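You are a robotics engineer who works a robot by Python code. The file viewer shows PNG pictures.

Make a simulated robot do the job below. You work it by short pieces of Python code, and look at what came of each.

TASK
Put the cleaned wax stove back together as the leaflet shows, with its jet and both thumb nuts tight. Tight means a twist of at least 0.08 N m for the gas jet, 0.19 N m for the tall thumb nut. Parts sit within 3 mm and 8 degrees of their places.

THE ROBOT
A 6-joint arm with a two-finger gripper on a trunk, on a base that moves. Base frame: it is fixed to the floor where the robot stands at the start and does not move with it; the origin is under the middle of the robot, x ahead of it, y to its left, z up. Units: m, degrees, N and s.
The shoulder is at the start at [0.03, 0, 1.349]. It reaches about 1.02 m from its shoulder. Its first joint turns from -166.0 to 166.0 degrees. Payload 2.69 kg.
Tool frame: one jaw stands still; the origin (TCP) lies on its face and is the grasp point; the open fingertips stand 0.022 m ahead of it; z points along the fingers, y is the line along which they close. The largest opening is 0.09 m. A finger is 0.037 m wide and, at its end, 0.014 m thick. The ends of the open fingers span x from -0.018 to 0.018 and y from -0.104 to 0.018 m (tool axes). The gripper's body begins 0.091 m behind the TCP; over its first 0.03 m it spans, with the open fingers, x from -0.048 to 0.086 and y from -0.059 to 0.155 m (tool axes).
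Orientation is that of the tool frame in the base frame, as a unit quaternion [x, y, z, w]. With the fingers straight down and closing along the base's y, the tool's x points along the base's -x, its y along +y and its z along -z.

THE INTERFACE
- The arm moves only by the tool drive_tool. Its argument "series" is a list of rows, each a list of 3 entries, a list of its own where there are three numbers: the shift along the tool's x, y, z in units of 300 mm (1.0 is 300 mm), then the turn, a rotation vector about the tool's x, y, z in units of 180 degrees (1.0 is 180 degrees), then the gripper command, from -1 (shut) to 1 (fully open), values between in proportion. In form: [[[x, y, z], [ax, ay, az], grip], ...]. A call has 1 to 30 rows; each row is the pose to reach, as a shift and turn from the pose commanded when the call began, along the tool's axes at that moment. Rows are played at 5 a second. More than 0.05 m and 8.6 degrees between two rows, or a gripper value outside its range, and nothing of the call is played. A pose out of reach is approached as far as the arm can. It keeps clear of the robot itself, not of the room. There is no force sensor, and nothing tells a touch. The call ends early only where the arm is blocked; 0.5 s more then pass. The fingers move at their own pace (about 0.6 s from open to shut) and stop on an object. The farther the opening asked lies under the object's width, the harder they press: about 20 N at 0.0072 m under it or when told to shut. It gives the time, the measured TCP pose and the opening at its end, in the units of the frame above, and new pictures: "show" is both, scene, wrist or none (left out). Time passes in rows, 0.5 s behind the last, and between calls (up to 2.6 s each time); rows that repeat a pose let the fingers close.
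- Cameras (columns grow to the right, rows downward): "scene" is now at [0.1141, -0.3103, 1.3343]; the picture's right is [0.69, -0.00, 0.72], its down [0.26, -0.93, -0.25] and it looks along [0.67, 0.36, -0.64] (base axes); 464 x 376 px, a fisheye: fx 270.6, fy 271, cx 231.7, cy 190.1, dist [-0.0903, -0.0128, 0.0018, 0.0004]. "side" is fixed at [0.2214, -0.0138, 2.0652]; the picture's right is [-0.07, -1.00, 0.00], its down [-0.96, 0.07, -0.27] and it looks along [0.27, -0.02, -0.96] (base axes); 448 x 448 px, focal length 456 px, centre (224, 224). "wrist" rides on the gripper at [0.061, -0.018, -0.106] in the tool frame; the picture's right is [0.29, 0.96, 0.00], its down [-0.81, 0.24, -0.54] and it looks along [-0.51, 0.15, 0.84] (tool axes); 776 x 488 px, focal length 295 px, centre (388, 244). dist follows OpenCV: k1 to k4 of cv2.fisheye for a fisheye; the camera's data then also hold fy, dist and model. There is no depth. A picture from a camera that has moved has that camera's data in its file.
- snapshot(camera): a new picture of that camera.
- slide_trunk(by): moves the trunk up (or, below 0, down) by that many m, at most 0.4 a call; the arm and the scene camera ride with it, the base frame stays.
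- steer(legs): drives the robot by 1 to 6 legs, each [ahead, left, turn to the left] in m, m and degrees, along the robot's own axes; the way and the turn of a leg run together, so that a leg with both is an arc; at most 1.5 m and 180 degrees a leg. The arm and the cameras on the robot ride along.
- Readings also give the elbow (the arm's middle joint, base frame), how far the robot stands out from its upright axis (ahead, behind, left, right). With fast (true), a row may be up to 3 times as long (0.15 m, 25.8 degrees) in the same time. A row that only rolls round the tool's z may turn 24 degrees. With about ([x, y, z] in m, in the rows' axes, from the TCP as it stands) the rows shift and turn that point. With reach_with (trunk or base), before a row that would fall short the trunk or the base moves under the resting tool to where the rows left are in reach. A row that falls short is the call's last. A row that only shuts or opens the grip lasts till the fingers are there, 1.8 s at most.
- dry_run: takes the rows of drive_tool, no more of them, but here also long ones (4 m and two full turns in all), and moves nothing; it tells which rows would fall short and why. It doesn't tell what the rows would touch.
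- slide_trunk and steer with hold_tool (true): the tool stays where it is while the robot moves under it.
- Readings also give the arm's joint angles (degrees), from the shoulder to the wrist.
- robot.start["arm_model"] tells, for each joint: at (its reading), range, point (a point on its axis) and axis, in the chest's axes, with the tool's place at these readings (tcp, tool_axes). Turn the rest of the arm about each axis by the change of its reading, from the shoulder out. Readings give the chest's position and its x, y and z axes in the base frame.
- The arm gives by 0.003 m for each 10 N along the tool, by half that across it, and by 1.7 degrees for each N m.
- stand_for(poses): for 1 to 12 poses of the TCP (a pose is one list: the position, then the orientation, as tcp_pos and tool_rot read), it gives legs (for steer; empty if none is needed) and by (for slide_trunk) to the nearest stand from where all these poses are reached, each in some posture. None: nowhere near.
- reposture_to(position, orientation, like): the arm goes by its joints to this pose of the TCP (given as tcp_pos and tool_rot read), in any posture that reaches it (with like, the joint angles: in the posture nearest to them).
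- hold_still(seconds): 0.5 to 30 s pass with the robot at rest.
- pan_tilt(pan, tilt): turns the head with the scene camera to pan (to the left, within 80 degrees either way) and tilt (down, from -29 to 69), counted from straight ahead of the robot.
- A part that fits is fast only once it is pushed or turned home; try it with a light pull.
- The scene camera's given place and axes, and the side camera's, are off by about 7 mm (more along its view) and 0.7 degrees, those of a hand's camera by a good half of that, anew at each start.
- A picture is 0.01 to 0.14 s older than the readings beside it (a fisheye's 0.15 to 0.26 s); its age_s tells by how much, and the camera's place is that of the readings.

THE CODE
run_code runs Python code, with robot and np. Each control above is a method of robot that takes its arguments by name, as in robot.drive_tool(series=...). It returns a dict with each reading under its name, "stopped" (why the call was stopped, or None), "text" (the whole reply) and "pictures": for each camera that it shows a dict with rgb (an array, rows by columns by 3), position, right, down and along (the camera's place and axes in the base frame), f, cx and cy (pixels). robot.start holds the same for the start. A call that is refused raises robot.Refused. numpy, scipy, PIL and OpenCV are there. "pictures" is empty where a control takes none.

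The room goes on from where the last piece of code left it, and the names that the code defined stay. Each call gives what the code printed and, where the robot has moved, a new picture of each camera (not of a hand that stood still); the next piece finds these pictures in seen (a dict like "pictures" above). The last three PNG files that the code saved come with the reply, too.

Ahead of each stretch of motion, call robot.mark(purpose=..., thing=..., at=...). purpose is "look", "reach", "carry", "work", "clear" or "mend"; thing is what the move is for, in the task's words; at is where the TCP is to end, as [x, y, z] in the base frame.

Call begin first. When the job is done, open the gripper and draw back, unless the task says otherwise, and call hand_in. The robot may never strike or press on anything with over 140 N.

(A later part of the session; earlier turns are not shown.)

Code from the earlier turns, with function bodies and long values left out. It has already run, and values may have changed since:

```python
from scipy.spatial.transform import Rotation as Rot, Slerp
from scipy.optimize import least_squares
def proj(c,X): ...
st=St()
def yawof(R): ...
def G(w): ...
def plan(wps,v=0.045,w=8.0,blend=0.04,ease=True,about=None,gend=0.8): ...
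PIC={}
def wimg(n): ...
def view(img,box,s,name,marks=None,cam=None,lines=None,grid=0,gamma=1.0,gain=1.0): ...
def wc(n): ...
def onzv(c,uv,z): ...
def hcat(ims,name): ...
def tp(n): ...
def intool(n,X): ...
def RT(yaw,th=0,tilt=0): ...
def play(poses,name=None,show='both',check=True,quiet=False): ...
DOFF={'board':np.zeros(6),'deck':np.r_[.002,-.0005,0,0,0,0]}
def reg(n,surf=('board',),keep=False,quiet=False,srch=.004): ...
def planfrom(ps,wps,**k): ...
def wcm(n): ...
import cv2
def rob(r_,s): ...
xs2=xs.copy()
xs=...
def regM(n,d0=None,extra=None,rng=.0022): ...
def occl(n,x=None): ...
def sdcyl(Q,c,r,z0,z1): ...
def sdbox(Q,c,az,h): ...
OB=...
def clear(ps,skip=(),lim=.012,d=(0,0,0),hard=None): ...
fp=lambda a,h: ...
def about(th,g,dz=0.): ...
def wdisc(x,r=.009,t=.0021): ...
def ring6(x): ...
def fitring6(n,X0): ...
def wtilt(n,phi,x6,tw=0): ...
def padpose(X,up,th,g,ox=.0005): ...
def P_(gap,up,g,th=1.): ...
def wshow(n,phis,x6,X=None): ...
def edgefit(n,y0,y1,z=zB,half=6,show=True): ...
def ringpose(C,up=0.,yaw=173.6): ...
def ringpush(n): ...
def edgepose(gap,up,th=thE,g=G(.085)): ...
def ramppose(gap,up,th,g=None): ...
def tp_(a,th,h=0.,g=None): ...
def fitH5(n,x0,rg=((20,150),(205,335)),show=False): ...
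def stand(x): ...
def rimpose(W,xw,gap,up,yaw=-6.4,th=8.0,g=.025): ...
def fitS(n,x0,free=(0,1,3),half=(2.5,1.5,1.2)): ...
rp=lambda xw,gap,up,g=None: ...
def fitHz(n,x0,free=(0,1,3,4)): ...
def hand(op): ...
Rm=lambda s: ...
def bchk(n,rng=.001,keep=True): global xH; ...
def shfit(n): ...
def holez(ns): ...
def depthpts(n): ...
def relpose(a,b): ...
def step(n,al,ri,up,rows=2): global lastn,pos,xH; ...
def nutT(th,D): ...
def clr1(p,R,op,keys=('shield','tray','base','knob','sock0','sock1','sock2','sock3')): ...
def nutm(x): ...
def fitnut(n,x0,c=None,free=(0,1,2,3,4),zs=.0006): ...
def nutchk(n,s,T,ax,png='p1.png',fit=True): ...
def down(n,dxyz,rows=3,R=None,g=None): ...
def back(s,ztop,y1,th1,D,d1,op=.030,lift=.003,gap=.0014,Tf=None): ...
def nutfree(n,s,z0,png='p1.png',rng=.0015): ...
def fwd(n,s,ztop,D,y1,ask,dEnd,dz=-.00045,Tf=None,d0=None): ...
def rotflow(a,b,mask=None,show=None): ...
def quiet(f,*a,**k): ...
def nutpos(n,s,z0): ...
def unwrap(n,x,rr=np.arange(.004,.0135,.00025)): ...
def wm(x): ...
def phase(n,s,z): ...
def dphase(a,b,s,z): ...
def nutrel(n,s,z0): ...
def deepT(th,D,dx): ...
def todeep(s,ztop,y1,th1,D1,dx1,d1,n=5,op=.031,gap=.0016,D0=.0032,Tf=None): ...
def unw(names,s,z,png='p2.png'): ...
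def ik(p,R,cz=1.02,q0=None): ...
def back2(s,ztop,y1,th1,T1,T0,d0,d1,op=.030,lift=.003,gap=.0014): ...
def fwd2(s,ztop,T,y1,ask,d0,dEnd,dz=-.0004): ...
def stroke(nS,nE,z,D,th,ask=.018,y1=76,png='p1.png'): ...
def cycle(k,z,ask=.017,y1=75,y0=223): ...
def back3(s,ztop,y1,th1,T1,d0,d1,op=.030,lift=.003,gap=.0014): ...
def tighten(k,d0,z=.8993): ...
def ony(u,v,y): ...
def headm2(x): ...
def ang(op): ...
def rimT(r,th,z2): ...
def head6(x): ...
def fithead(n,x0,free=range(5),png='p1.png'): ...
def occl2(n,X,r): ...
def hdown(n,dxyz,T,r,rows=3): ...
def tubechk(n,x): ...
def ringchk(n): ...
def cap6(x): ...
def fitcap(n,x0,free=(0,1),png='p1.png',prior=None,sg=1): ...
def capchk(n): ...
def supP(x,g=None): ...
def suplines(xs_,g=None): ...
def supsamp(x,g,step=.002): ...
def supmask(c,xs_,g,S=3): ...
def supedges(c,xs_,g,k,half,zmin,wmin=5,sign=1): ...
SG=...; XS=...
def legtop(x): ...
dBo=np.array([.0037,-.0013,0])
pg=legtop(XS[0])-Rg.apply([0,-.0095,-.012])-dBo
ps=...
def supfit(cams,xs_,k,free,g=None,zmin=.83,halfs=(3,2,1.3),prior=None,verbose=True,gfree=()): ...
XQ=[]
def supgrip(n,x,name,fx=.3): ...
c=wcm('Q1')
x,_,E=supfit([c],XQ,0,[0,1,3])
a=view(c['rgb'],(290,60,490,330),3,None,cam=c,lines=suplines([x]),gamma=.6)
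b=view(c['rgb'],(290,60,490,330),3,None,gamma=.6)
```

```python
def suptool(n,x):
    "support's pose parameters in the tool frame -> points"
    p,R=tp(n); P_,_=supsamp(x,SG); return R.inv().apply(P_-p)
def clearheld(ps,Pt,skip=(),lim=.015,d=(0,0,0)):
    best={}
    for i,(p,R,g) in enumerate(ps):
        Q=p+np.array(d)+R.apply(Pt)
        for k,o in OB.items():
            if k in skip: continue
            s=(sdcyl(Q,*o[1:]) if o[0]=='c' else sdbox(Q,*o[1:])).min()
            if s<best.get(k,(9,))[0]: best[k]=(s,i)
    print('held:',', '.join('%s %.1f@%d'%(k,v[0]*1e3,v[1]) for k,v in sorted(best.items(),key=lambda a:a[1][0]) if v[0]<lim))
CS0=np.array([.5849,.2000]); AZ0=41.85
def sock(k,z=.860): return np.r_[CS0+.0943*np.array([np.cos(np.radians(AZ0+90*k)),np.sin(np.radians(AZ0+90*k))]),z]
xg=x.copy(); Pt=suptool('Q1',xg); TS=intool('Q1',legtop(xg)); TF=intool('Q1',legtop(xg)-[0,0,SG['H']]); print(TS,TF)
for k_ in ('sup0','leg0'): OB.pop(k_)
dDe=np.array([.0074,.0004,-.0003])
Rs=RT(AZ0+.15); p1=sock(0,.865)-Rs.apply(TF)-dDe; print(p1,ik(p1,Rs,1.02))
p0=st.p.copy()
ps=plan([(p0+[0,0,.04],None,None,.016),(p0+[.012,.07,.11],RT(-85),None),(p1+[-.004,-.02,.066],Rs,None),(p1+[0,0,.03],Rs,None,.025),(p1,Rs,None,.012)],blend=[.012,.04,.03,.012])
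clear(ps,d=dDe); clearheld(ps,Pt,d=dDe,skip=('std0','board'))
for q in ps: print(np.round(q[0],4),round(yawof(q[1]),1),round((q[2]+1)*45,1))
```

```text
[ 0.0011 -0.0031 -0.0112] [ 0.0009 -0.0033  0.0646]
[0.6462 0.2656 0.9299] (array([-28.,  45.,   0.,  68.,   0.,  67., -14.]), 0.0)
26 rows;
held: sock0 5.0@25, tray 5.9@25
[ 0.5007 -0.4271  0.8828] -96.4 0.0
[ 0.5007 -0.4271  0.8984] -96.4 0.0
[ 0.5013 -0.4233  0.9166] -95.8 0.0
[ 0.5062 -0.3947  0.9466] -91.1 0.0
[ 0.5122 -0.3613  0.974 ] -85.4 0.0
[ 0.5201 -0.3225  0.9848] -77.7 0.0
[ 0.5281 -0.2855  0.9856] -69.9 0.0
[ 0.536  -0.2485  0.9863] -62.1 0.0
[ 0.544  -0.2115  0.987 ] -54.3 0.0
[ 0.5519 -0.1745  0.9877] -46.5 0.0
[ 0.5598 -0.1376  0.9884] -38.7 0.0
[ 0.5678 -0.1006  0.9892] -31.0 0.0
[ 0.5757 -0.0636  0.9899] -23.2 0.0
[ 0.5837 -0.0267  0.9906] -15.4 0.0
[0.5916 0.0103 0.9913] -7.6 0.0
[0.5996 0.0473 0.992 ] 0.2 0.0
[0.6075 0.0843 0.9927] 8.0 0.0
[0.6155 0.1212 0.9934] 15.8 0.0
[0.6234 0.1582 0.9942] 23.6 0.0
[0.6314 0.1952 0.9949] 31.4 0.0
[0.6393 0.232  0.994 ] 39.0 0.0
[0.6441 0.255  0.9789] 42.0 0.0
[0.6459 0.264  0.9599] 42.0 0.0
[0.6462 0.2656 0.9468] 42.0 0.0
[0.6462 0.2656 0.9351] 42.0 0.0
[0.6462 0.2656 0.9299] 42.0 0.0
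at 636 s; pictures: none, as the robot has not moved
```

```python
robot.mark(purpose='carry',thing='pan support',at=[float(a) for a in p1-[0,0,.021]])
r=play(ps,'Q2',show='wrist')
def supocc(n,Pt_,extra=True):
    c=wc(n); p,R=tp(n); m=occl(n)
    return m
def heldx(n,xt):
    "xt: (outer top corner in tool, rotation support->tool) -> world parameters"
    p,R=tp(n); Rw=R*xt[1]; a=Rw.apply([1,0,0]); az=np.arctan2(a[1],a[0]); rv=(Rw*Rot.from_rotvec([0,0,-az])).as_rotvec()
    return np.r_[p+R.apply(xt[0]),(az+rv[2])/10,rv[0]/10,rv[1]/10]
def toolx(n,x):
    p,R=tp(n); return (R.inv().apply(x[:3]-p),R.inv()*Rot.from_rotvec([x[4]*10,x[5]*10,0])*Rot.from_rotvec([0,0,x[3]*10]))
XT=toolx('Q1',xg)
PLACED=[]
def regS(n,XT=None,rng=.002):
    PIC[n]['d']=DOFF['deck'].copy(); xs_=PLACED+([heldx(n,XT)] if XT is not None else [])
    m=occl(n)
    if xs_: m=np.maximum(m,cv2.dilate(supmask(wc(n),xs_,SG,S=1),np.ones((11,11),np.uint8)))
    regM(n,extra=m,rng=rng)
DOFF['deck'][:3]=dDe+[0,.001,0]
regS('Q2',XT)
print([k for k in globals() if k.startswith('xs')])
```

```text
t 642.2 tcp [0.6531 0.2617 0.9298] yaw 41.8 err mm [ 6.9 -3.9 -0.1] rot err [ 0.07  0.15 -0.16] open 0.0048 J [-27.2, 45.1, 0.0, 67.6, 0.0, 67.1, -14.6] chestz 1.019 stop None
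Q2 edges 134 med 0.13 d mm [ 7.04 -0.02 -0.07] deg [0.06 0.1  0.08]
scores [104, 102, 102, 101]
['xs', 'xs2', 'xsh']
at 642 s; pictures: scene, wrist, side
```

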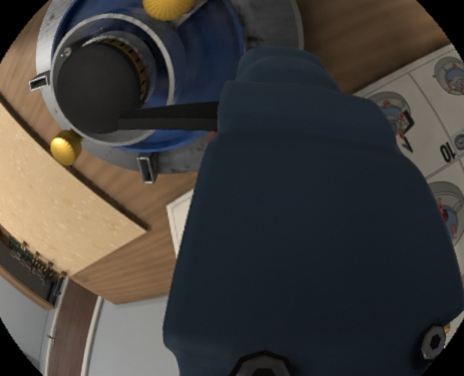

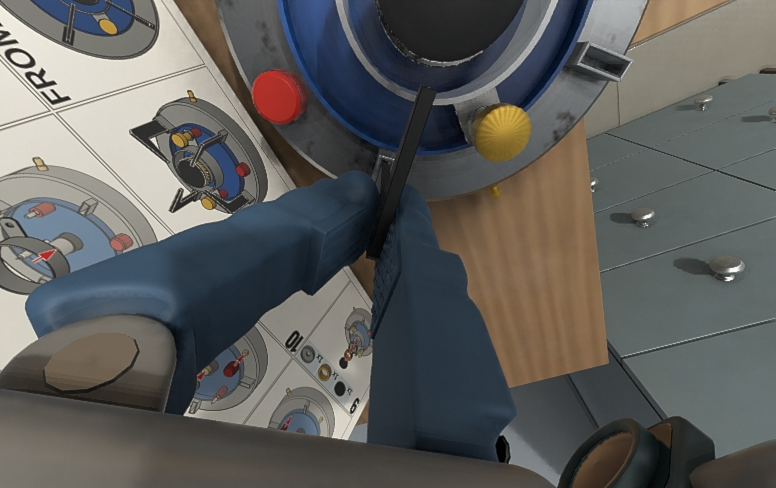

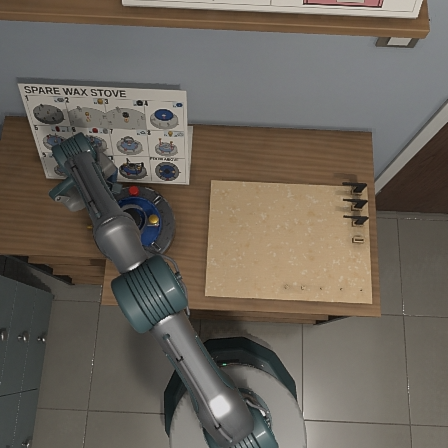

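```python
print(np.round(xs,4),np.round(xs2,4))
def socklines(k):
    a=np.radians(AZ0+90*k); ca,sa=np.cos(a),np.sin(a); L_=[]
    for r0,r1,w in ((.0804,.1082,.0055),(.0823,.1064,.0036)):
        o=np.array([(r0,-w),(r1,-w),(r1,w),(r0,w),(r0,-w)]); L_.append(np.c_[CS0[0]+ca*o[:,0]-sa*o[:,1],CS0[1]+sa*o[:,0]+ca*o[:,1],np.full(5,.860)])
    return L_
def footerr(n,XT,k):
    x=heldx(n,XT); a,b=supP(x); F=(a[0]+a[6]+b[0]+b[6])/4; e=F-sock(k); al=np.radians(AZ0+90*k)
    print(n,'foot-socket mm',np.round(e*1e3,2),'radial %.2f lateral %.2f'%((e[0]*np.cos(al)+e[1]*np.sin(al))*1e3,(-e[0]*np.sin(al)+e[1]*np.cos(al))*1e3),'az err %.2f tilt'%(((np.degrees(x[3]*10)-180-AZ0-90*k)+180)%360-180),np.round(np.degrees(x[4:]*10),2))
    return e
def footview(n,XT,k,box=(362,138,412,198),s=12,gamma=.55):
    c=wc(n); x=heldx(n,XT)
    a=view(c['rgb'],box,s,None,gamma=gamma,grid=10); b=view(c['rgb'],box,s,None,cam=c,lines=suplines([x]),gamma=gamma); d=view(c['rgb'],box,s,None,cam=c,lines=socklines(k),gamma=gamma)
    hcat([a,b,d],'p1.png')
e=footerr('Q2',XT,0); footview('Q2',XT,0)
c=wc('Q2'); view(c['rgb'],(200,0,660,280),3,'p2.png',cam=c,lines=suplines([heldx('Q2',XT)])+socklines(0)+socklines(1),gamma=.6)
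```

```text
[ 0.5852  0.1999  0.8562  0.0772  0.0746  0.5849  0.2    -0.0055  0.0812  0.1073  0.0045  0.8599] [ 0.5852  0.1999  0.8562  0.0772  0.0746  0.585   0.2    -0.0057  0.0806  0.1082  0.0053  0.8602]
Q2 foot-socket mm [-0.46 -0.34  5.22] radial -0.58 lateral 0.05 az err 0.29 tilt [ 0.04 -0.09]
at 642 s; pictures: p1.png, p2.png
```

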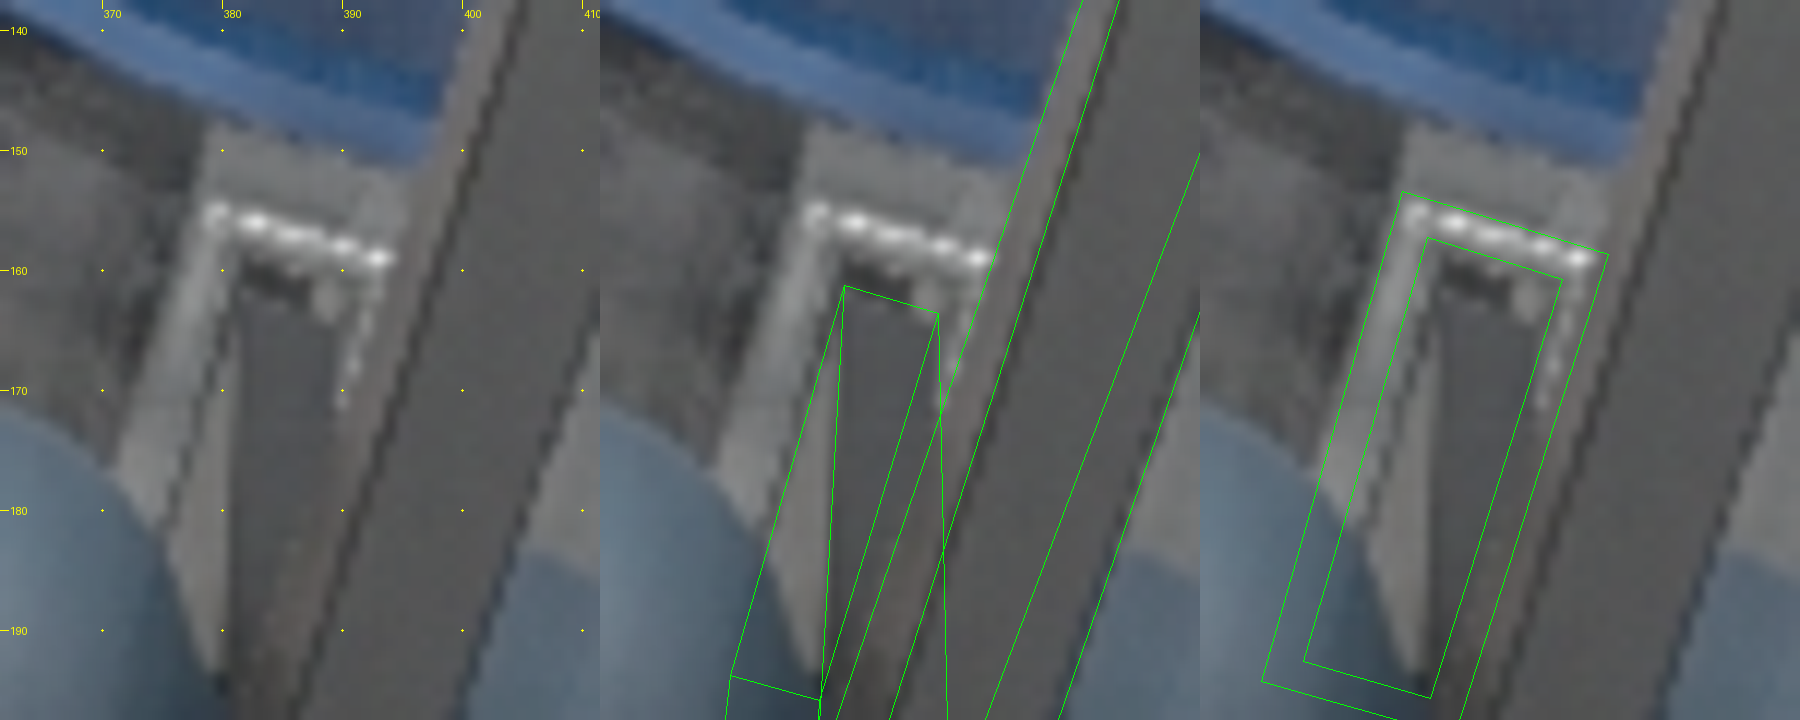

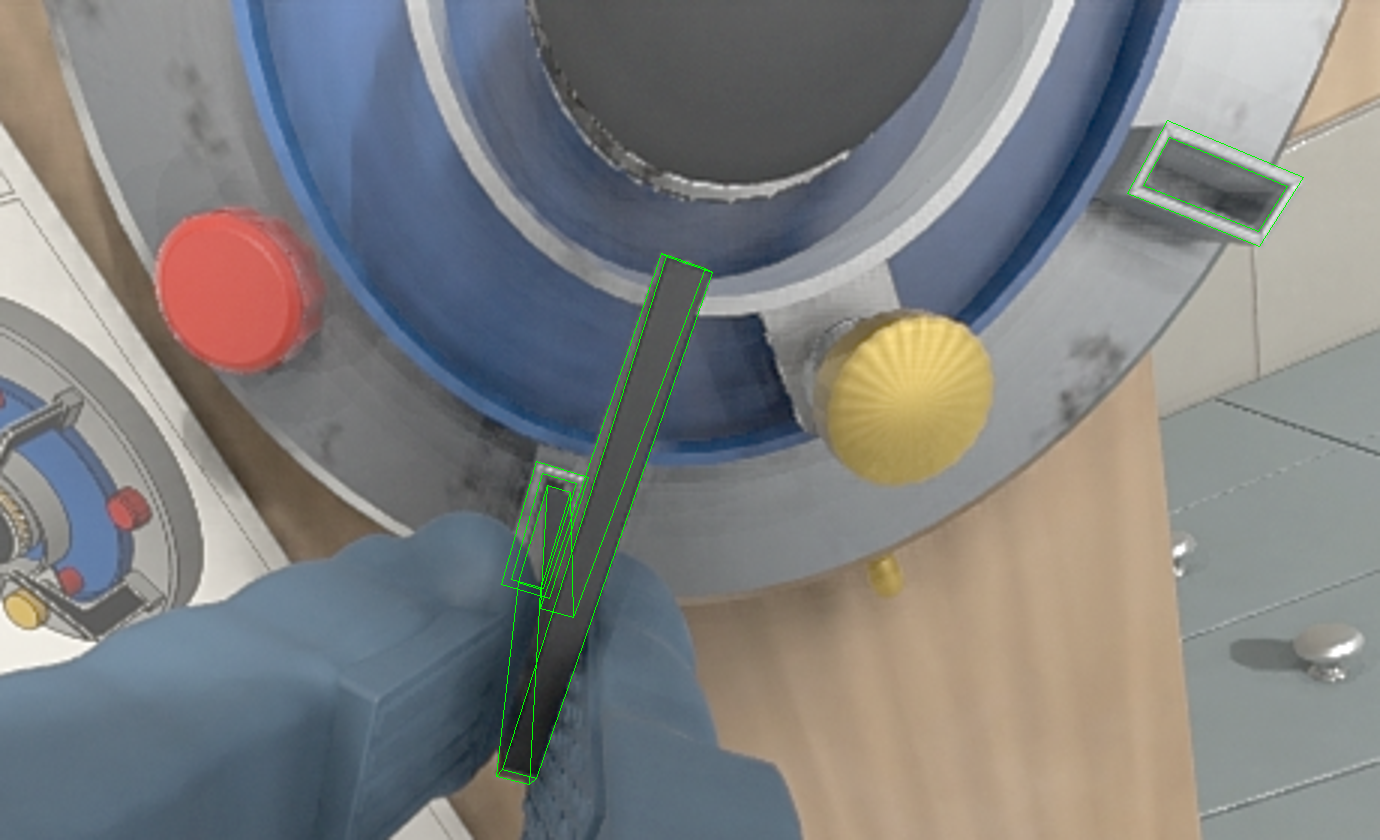

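```python
def sdown(n,dxyz,XT,k,rows=3):
    p0=st.p.copy(); d=np.array(dxyz)*1e-3
    play([(p0+[*(d[:2]*min(1,(i+1)/max(1,rows-1.5))),d[2]*(i+1)/rows],st.R,st.g) for i in range(rows)],n,show='wrist')
    regS(n,XT,rng=.001); DOFF['deck']=PIC[n]['d'].copy(); return footerr(n,XT,k)
DOFF['deck']=PIC['Q2']['d'].copy()
e=sdown('Q3',[.4,.3,-12],XT,0,rows=4); footview('Q3',XT,0)
c=wc('Q3'); view(c['rgb'],(300,60,480,280),4,'p2.png',cam=c,lines=suplines([heldx('Q3',XT)]),gamma=.6)
```

```text
t 643.5 tcp [0.6518 0.2633 0.9181] yaw 41.8 err mm [ 5.2 -2.6  0.2] rot err [ 0.    0.   -0.16] open 0.0048 J [-27.2, 45.7, 0.0, 68.3, 0.0, 65.7, -14.5] chestz 1.019 stop None
Q3 edges 131 med 0.10 d mm [ 6.7   0.33 -0.47] deg [0.06 0.07 0.15]
scores [102, 102, 102, 102]
Q3 foot-socket mm [-0.37  0.3  -7.18] radial -0.07 lateral 0.47 az err 0.36 tilt [ 0.04 -0.11]
at 644 s; pictures: scene, wrist, side, p1.png, p2.png
```

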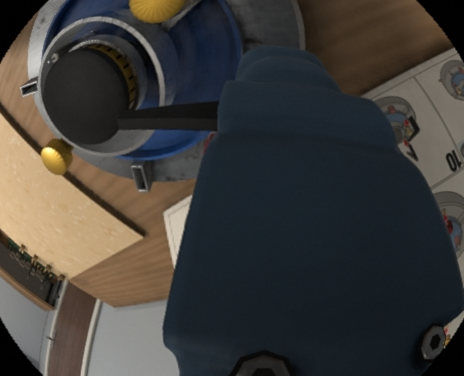

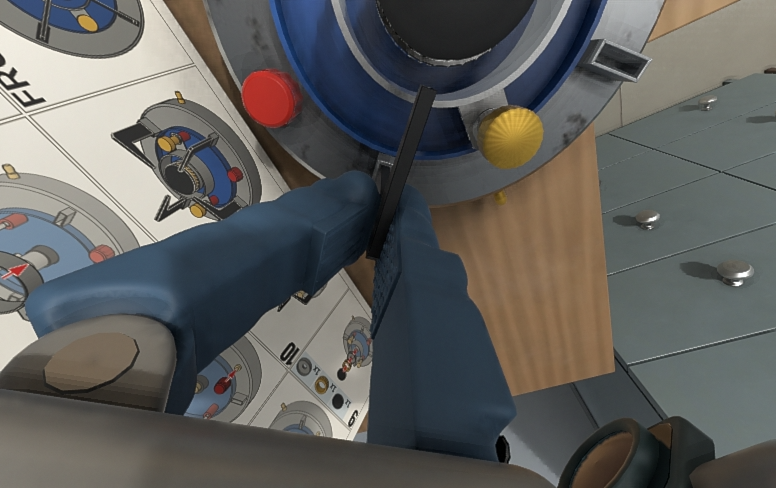

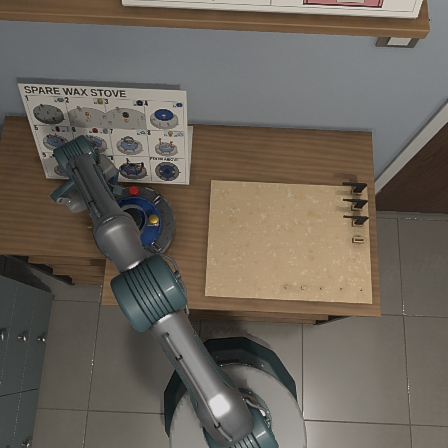

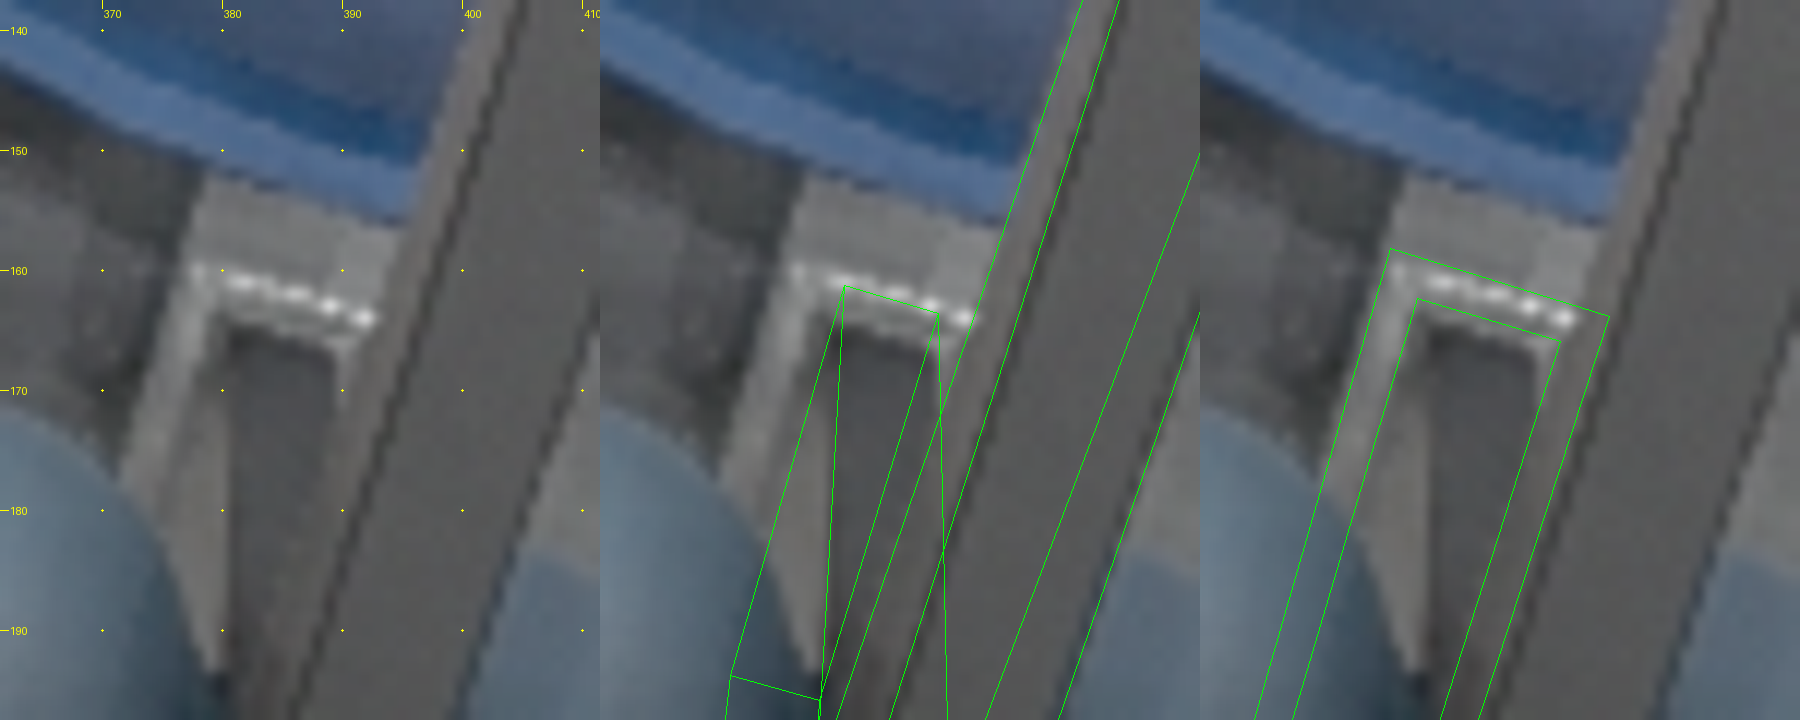

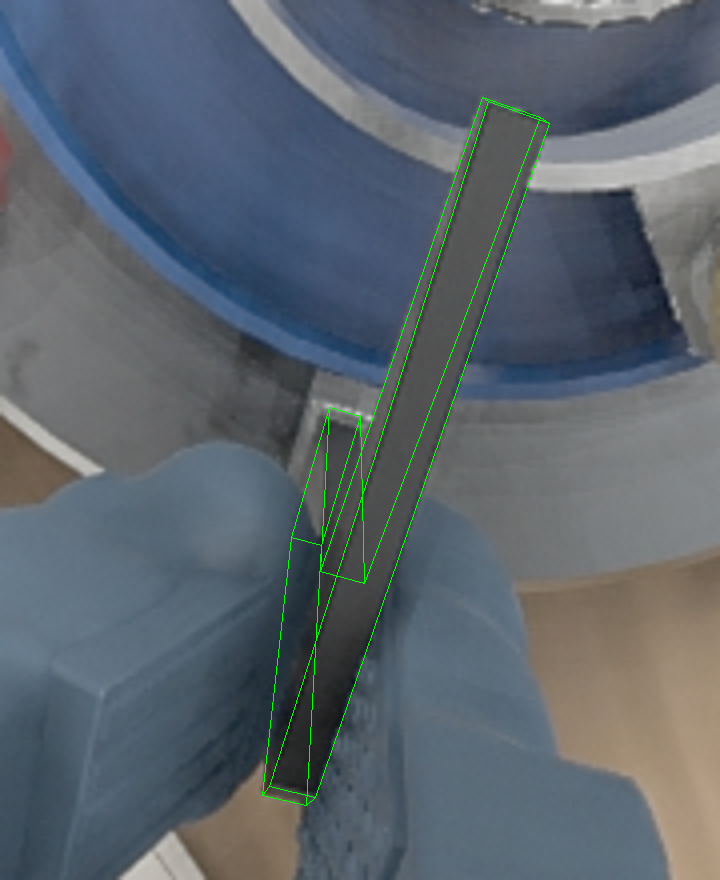

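```python
e=sdown('Q4',[.2,-.2,-10.8],XT,0,rows=3); footview('Q4',XT,0)
c=wc('Q4'); view(c['rgb'],(300,60,480,280),4,'p2.png',cam=c,lines=suplines([heldx('Q4',XT)]),gamma=.6)
```

```text
t 644.3 tcp [0.652  0.2641 0.9093] yaw 41.8 err mm [ 5.2 -1.6  2.2] rot err [ 0.    0.   -0.16] open 0.0048 J [-27.2, 46.3, 0.0, 68.8, 0.0, 64.7, -14.5] chestz 1.0191 stop None
Q4 edges 127 med 0.11 d mm [6.55 0.78 1.73] deg [0.05 0.07 0.16]
scores [99, 99, 97, 36]
Q4 foot-socket mm [ -0.32   0.54 -15.77] radial 0.13 lateral 0.61 az err 0.37 tilt [ 0.03 -0.11]
at 644 s; pictures: scene, wrist, side, p1.png, p2.png
```

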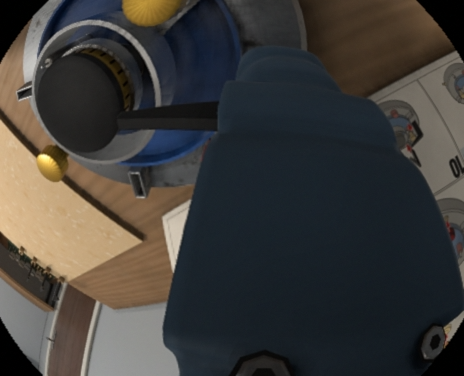

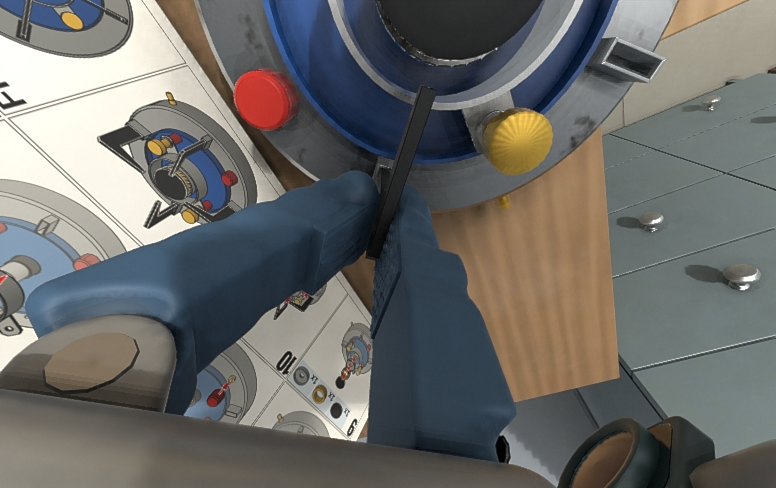

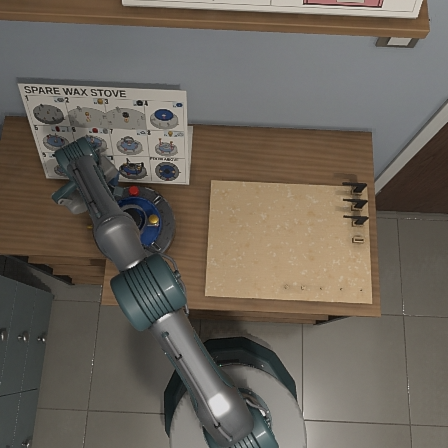

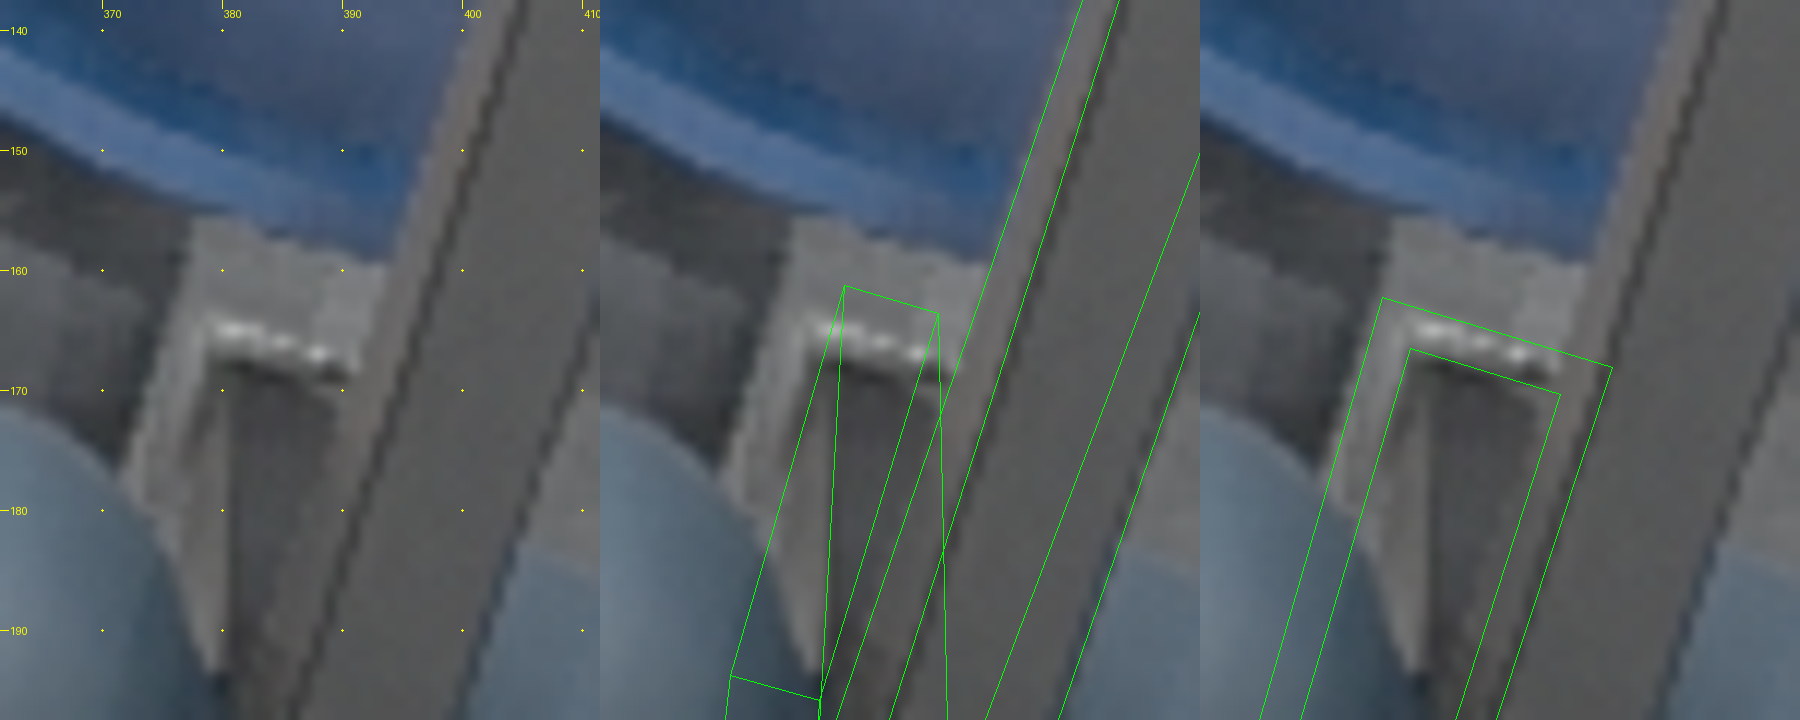

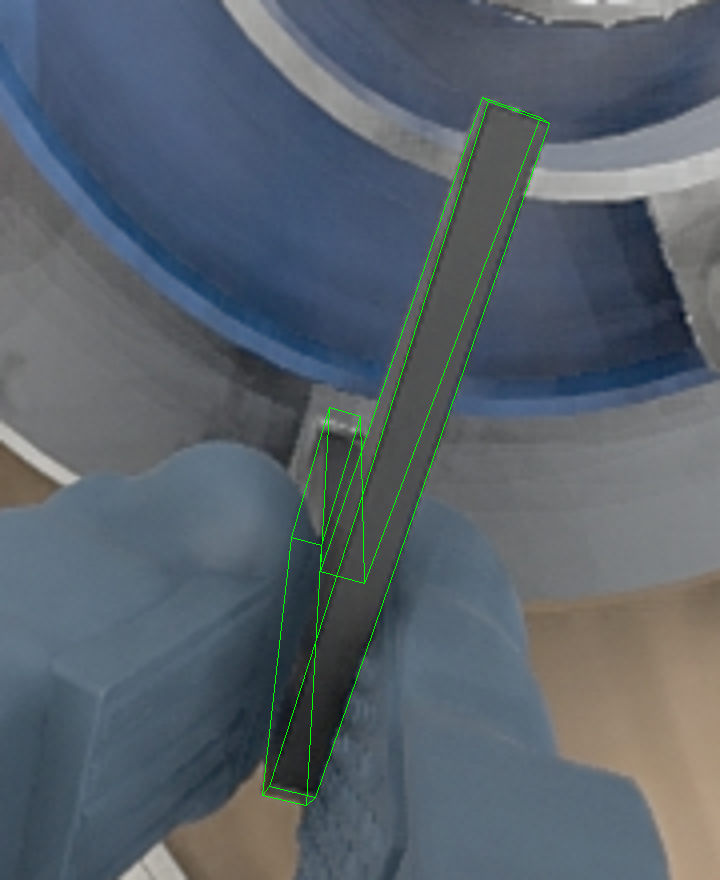

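```python
def addplaced(k,x):
    PLACED.append(x.copy()); a=np.r_[np.cos(x[3]*10),np.sin(x[3]*10),0]; az=np.degrees(x[3]*10)
    OB['parm%d'%k]=('b',x[:3]+a*SG['L']/2-[0,0,.008],az,np.array([SG['L']/2,.0025,.008]))
    OB['pleg%d'%k]=('b',legtop(x)-[0,0,.038],az,np.array([SG['W']/2,.0025,.038]))
x=heldx('Q4',XT); print(np.round(x,4)); addplaced(0,x)
def release_rows():
    p0=st.p.copy(); s=st.R.apply([0,.004,0]); R=st.R
    return [(p0+[0,0,.0015],R,st.g),(p0+[0,0,.0015],R,G(.020)),(p0+s*.8+[0,0,.004],R,G(.020)),(p0+s+[0,0,.018],R,G(.020)),(p0+s+[0,0,.040],R,G(.020))]
def reachsup(ps,k,yaw,dB):
    Rg=RT(yaw); pg=legtop(XQ[k])-Rg.apply([0,-.0095,-.012])-dB; pl=ps[-1][0]
    return planfrom(ps,[(pl+[0,-.025,.028],None,None),(pg+[0,.01,.085],Rg,G(.020)),(pg+[0,0,.045],Rg,None,.025),(pg,Rg,None,.014)],blend=[.03,.03,.015],ease=False),pg
rel=release_rows()
ps,pg=reachsup(rel,3,83.5,np.array([.0037,-.0022,0.0003]))
print(ik(pg,ps[-1][1],1.02))
clear(ps[:10],d=[.0066,.0008,0]); clear(ps[10:],d=dBo)
for q in ps: print(np.round(q[0],4),round(yawof(q[1]),1),round((q[2]+1)*45,1))
```

```text
[ 0.6627  0.2707  0.92   -0.2405  0.0001 -0.0002]
(array([  34.,   53.,    0.,   62.,    0.,   65., -117.]), 0.0)
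10 rows; mov-parm0 -1.6@0, mov-pleg0 -1.6@0, fix-parm0 -0.4@0, fix-pleg0 -0.4@0
16 rows; fix-leg3 5.6@13, fix-sup3 6.0@13, mov-sup3 8.0@15, mov-leg3 8.4@15
[0.6468 0.2657 0.9086] 42.0 0.0
[0.6468 0.2657 0.9086] 42.0 20.0
[0.6447 0.2681 0.9111] 42.0 20.0
[0.6441 0.2687 0.9251] 42.0 20.0
[0.6441 0.2687 0.9471] 42.0 20.0
[0.6439 0.2344 0.9727] 42.7 20.0
[0.6432 0.1905 0.9738] 45.3 20.0
[0.6424 0.1465 0.9727] 48.0 20.0
[0.6416 0.1026 0.9717] 50.7 20.0
[0.6408 0.0586 0.9706] 53.4 20.0
[0.64   0.0147 0.9696] 56.1 20.0
[ 0.6392 -0.0293  0.9685] 58.8 20.0
[ 0.6383 -0.0733  0.9675] 61.5 20.0
[ 0.6375 -0.1172  0.9664] 64.2 20.0
[ 0.6367 -0.1612  0.9654] 66.9 20.0
[ 0.6359 -0.2051  0.9643] 69.6 20.0
[ 0.6351 -0.2491  0.9633] 72.3 20.0
[ 0.6343 -0.2931  0.9622] 75.0 20.0
[ 0.6335 -0.337   0.9612] 77.7 20.0
[ 0.6327 -0.381   0.9601] 80.4 20.0
[ 0.632  -0.4212  0.9561] 82.8 20.0
[ 0.6318 -0.4372  0.9356] 83.5 20.0
[ 0.6318 -0.4408  0.9159] 83.5 20.0
[ 0.6318 -0.4414  0.9013] 83.5 20.0
[ 0.6318 -0.4414  0.8876] 83.5 20.0
[ 0.6318 -0.4414  0.8739] 83.5 20.0
at 644 s; pictures: none, as the robot has not moved
```

```python
robot.mark(purpose='clear',thing='pan support',at=[float(a) for a in rel[-1][0]])
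r=play(rel,'Q5',show='wrist',quiet=True)
def reachsup(k,yaw,dB):
    Rg=RT(yaw); pg=legtop(XQ[k])-Rg.apply([0,-.0095,-.012])-dB; pl=st.p.copy()
    return plan([(pl+[0,-.025,.028],None,None),(pg+[0,.01,.085],Rg,G(.020)),(pg+[0,0,.045],Rg,None,.025),(pg,Rg,None,.014)],blend=[.03,.03,.015]),pg
ps,pg=reachsup(3,83.5,np.array([.0037,-.0022,0.0003]))
clear(ps[:6],d=[.0066,.0008,0],hard=.003); clear(ps[6:],d=dBo,hard=.004)
robot.mark(purpose='reach',thing='pan support',at=[float(a) for a in pg])
r=play(ps,'Q6',show='wrist')
reg('Q6',('board',))
c=wcm('Q6'); x,_,E=supfit([c],XQ[1:],2,[0,1,3]); print(np.round(intool('Q6',legtop(x))*1e3,2), yawof(tp('Q6')[1]), np.degrees(x[3]*10))
a=view(c['rgb'],(0,0,776,488),1.5,None,cam=c,lines=suplines(XQ[1:3]+[x])); b=view(c['rgb'],(290,120,470,360),3,None,gamma=.6); hcat([a,b],'p1.png')
DOFF['deck'][2]=-.0003; regS('Q5'); c=wc('Q5'); a=view(c['rgb'],(320,20,470,230),4,None,cam=c,lines=suplines(PLACED),gamma=.6); b=view(c['rgb'],(320,20,470,230),4,None,gamma=.6); hcat([a,b],'p2.png')
```

```text
6 rows;
16 rows; fix-leg3 5.6@13, fix-sup3 6.0@13, mov-sup3 8.0@14, mov-leg3 8.4@14
t 651.5 tcp [ 0.6343 -0.4443  0.8754] yaw 82.9 err mm [ 2.5 -2.9  1.5] rot err [-0.08  0.09 -0.56] open 0.0202 J [34.1, 52.5, 0.0, 62.0, -0.1, 65.2, -116.8] chestz 1.0195 stop None
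Q6 board matches 740 med 0.17 d mm [ 2.36 -2.42  1.06] deg [-0.11  0.06 -0.39]
sup 2 n 120 med 0.19 dxyz [-0.13 -0.26  0.  ] ang [83.55  0.    0.  ] {}
[ -0.15 -10.69 -11.25] 83.11066644258943 83.55256858069724
Q5 edges 134 med 0.10 d mm [ 5.78  0.24 -0.39] deg [0.04 0.04 0.16]
scores [111, 111, 111, 110]
at 652 s; pictures: scene, wrist, side, p1.png, p2.png
```

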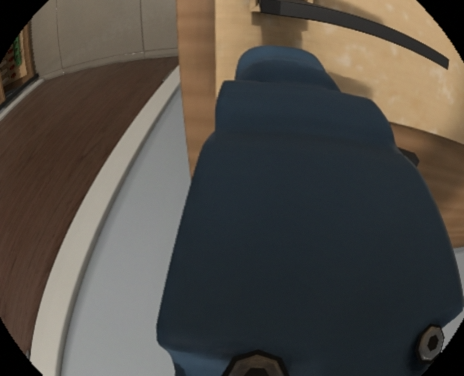

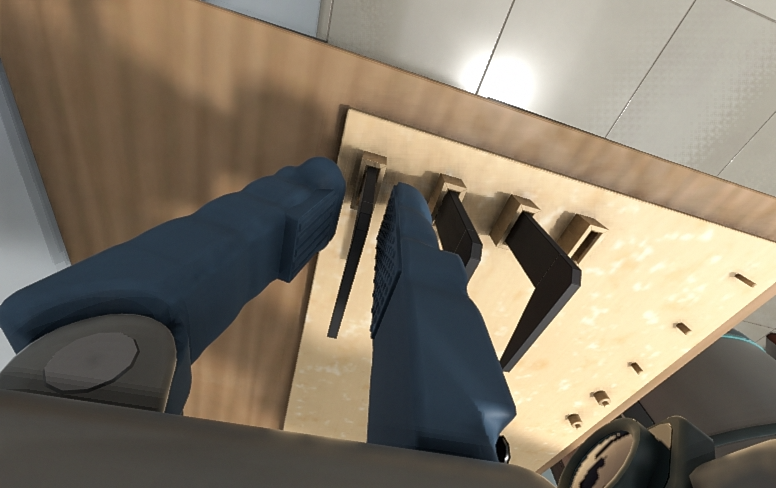

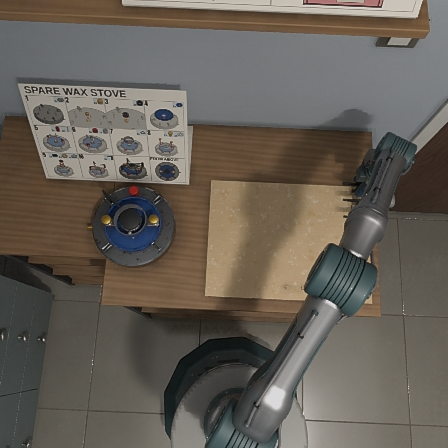

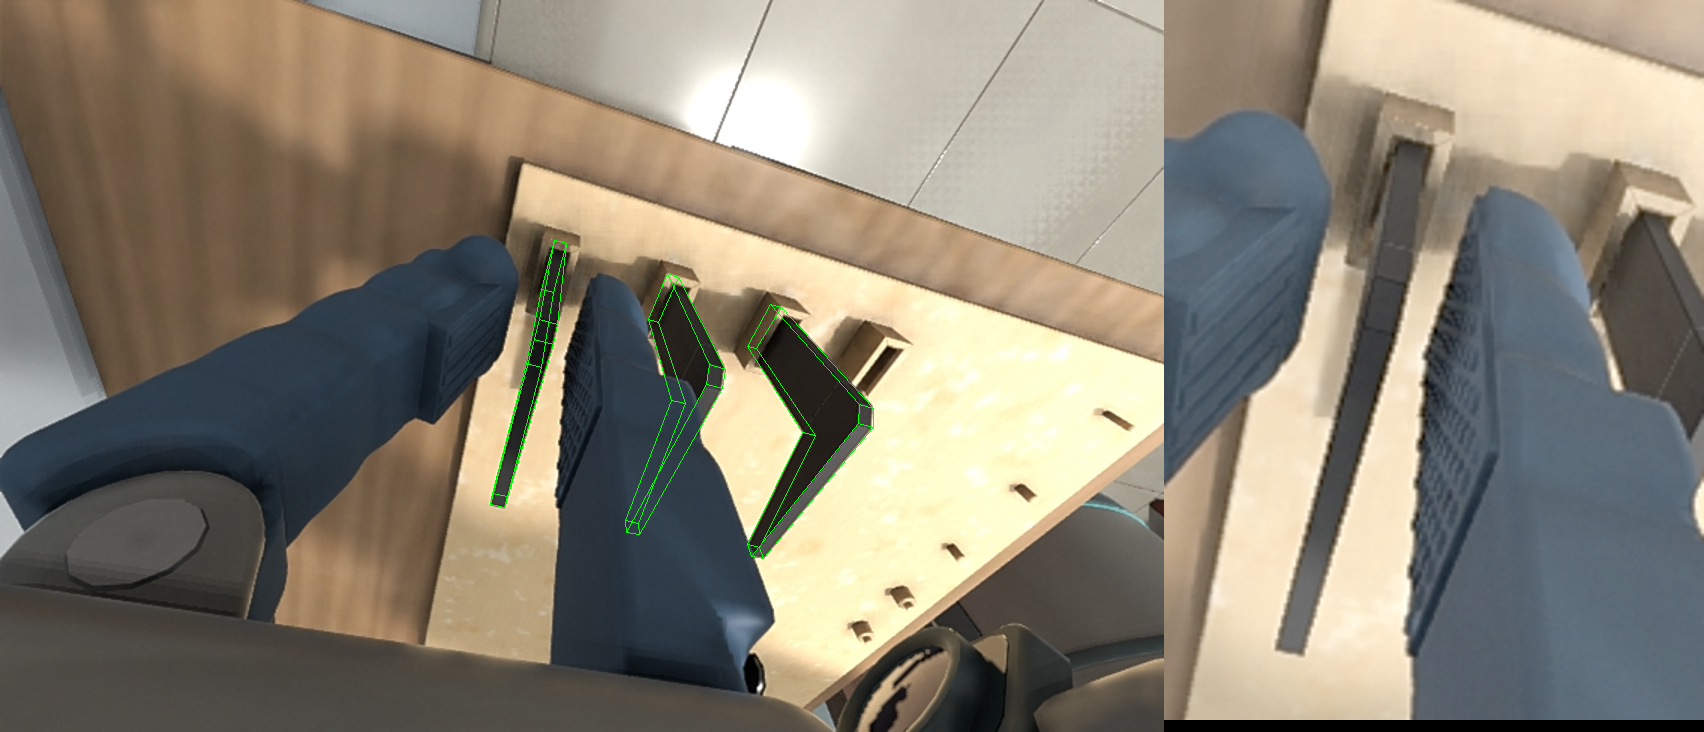

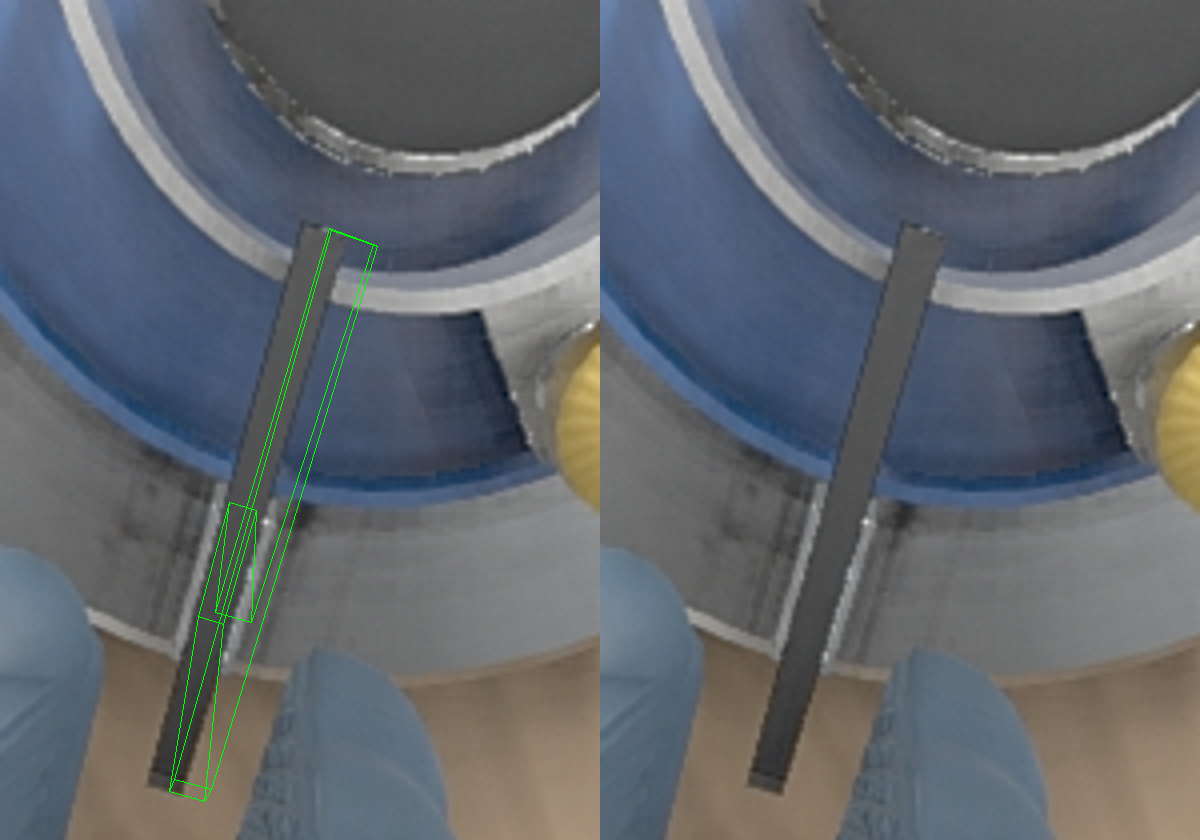

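```python
x2=x.copy()
c=wc('Q5')
def polar(Pw,k):
    al=np.radians(AZ0+90*k); e=np.array(Pw)[...,:2]-CS0; return np.round(np.stack([e[...,0]*np.cos(al)+e[...,1]*np.sin(al),-e[...,0]*np.sin(al)+e[...,1]*np.cos(al)],-1)*1e3,2)
uv=np.array([[(905-600)/4+320-.5,223/4+20-.5],[(946-600)/4+320-.5,238/4+20-.5],[(752-600)/4+320-.5,770/4+20-.5],[(786-600)/4+320-.5,779/4+20-.5]])
print(polar(onzv(c,uv,.920),0))
print(polar(np.array([supP(PLACED[0])[0][3],supP(PLACED[0])[1][3],supP(PLACED[0])[0][2],supP(PLACED[0])[1][2]]),0))
sd=seen['side']; view(sd['rgb'],(85,175,185,275),9,'p1.png',gamma=.7)
view(wimg('Q6'),(490,180,620,280),9,'p2.png',gamma=1.3,grid=10)
```

```text
[[ 36.38  -4.96]
 [ 36.41  -0.54]
 [100.74  -4.89]
 [100.69  -0.36]]
[[ 36.26  -2.16]
 [ 36.23   2.78]
 [101.16  -1.74]
 [101.13   3.2 ]]
at 652 s; pictures: p1.png, p2.png
```

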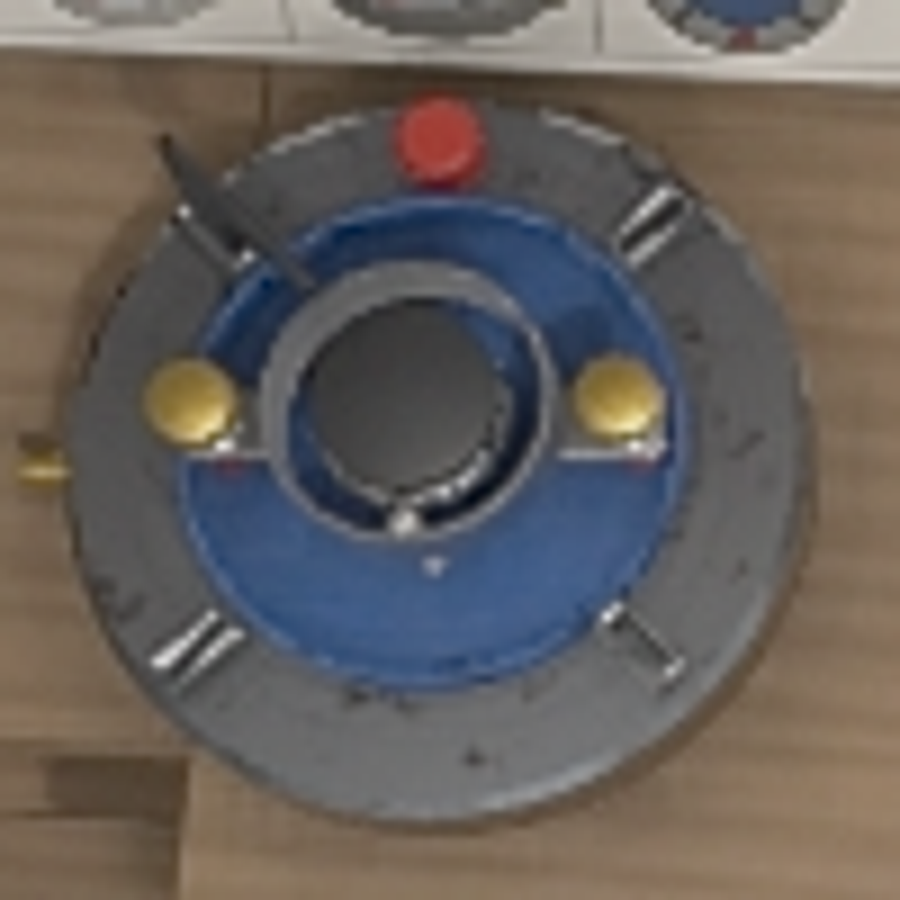

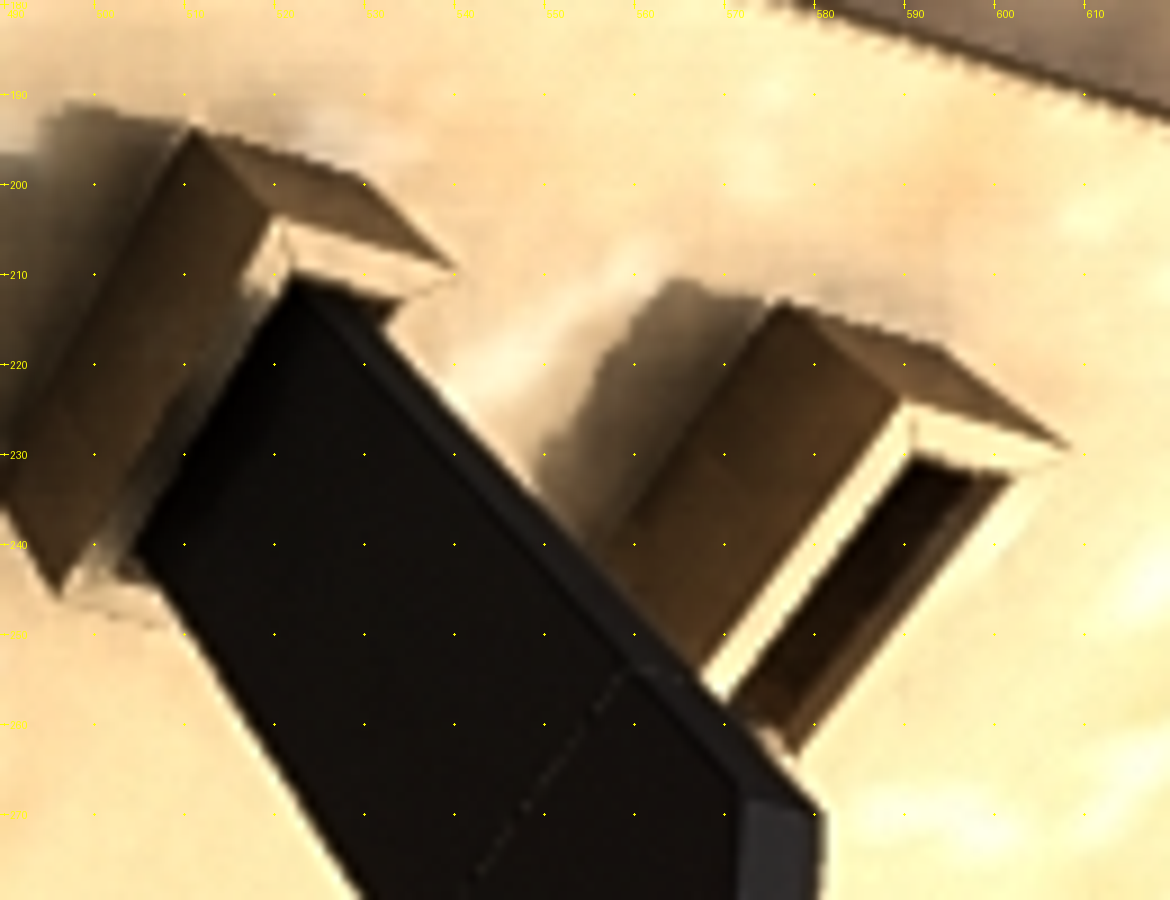

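```python
def supgrip(n,x,name,fx=.3):
    T=intool(n,legtop(x)); sh=st.R.apply([T[0]*fx,T[1]+.0030,0]); p=st.p+sh
    dy=((np.degrees(x[3]*10)-yawof(tp(n)[1]))+90)%180-90; R=RT(yawof(st.R)+dy)
    print('T',np.round(T*1e3,2),'shift',np.round(sh*1e3,2),'dyaw %.2f'%dy)
    ps=[(st.p+sh*.65,R,st.g),(p,R,G(.013)),(p,R,-1.),(p,R,-1.)]
    return play(ps,name,show='wrist')
r=supgrip('Q6',x2,'Q7')
DOFF['board']=PIC['Q6']['d'].copy(); reg('Q7',('board',))
c=wcm('Q7'); x,_,E=supfit([c],XQ[1:3]+[x2],2,[0,1,3]); print(np.round(intool('Q7',legtop(x))*1e3,2), yawof(tp('Q7')[1]), np.degrees(x[3]*10))
a=view(c['rgb'],(300,130,460,360),4,None,cam=c,lines=suplines([x]),gamma=.6); b=view(c['rgb'],(300,130,460,360),4,None,gamma=.6); hcat([a,b],'p1.png')
```

```text
T [ -0.15 -10.69 -11.25] shift [ 7.65 -0.83  0.  ] dyaw 0.44
t 653.0 tcp [ 0.643  -0.4453  0.8737] yaw 83.7 err mm [ 3.5 -3.1 -0.2] rot err [-0.15  0.17 -0.27] open 0.0046 J [33.7, 53.9, 0.0, 59.4, -0.1, 66.6, -117.3] chestz 1.0195 stop None
Q7 board matches 916 med 0.14 d mm [ 2.71 -2.06  0.19] deg [ 0.01  0.2  -0.08]
sup 2 n 40 med 0.11 dxyz [0.68 0.27 0.  ] ang [83.96  0.    0.  ] {}
[  0.03  -3.22 -12.12] 83.8648613684881 83.95734911250933
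at 653 s; pictures: scene, wrist, side, p1.png
```

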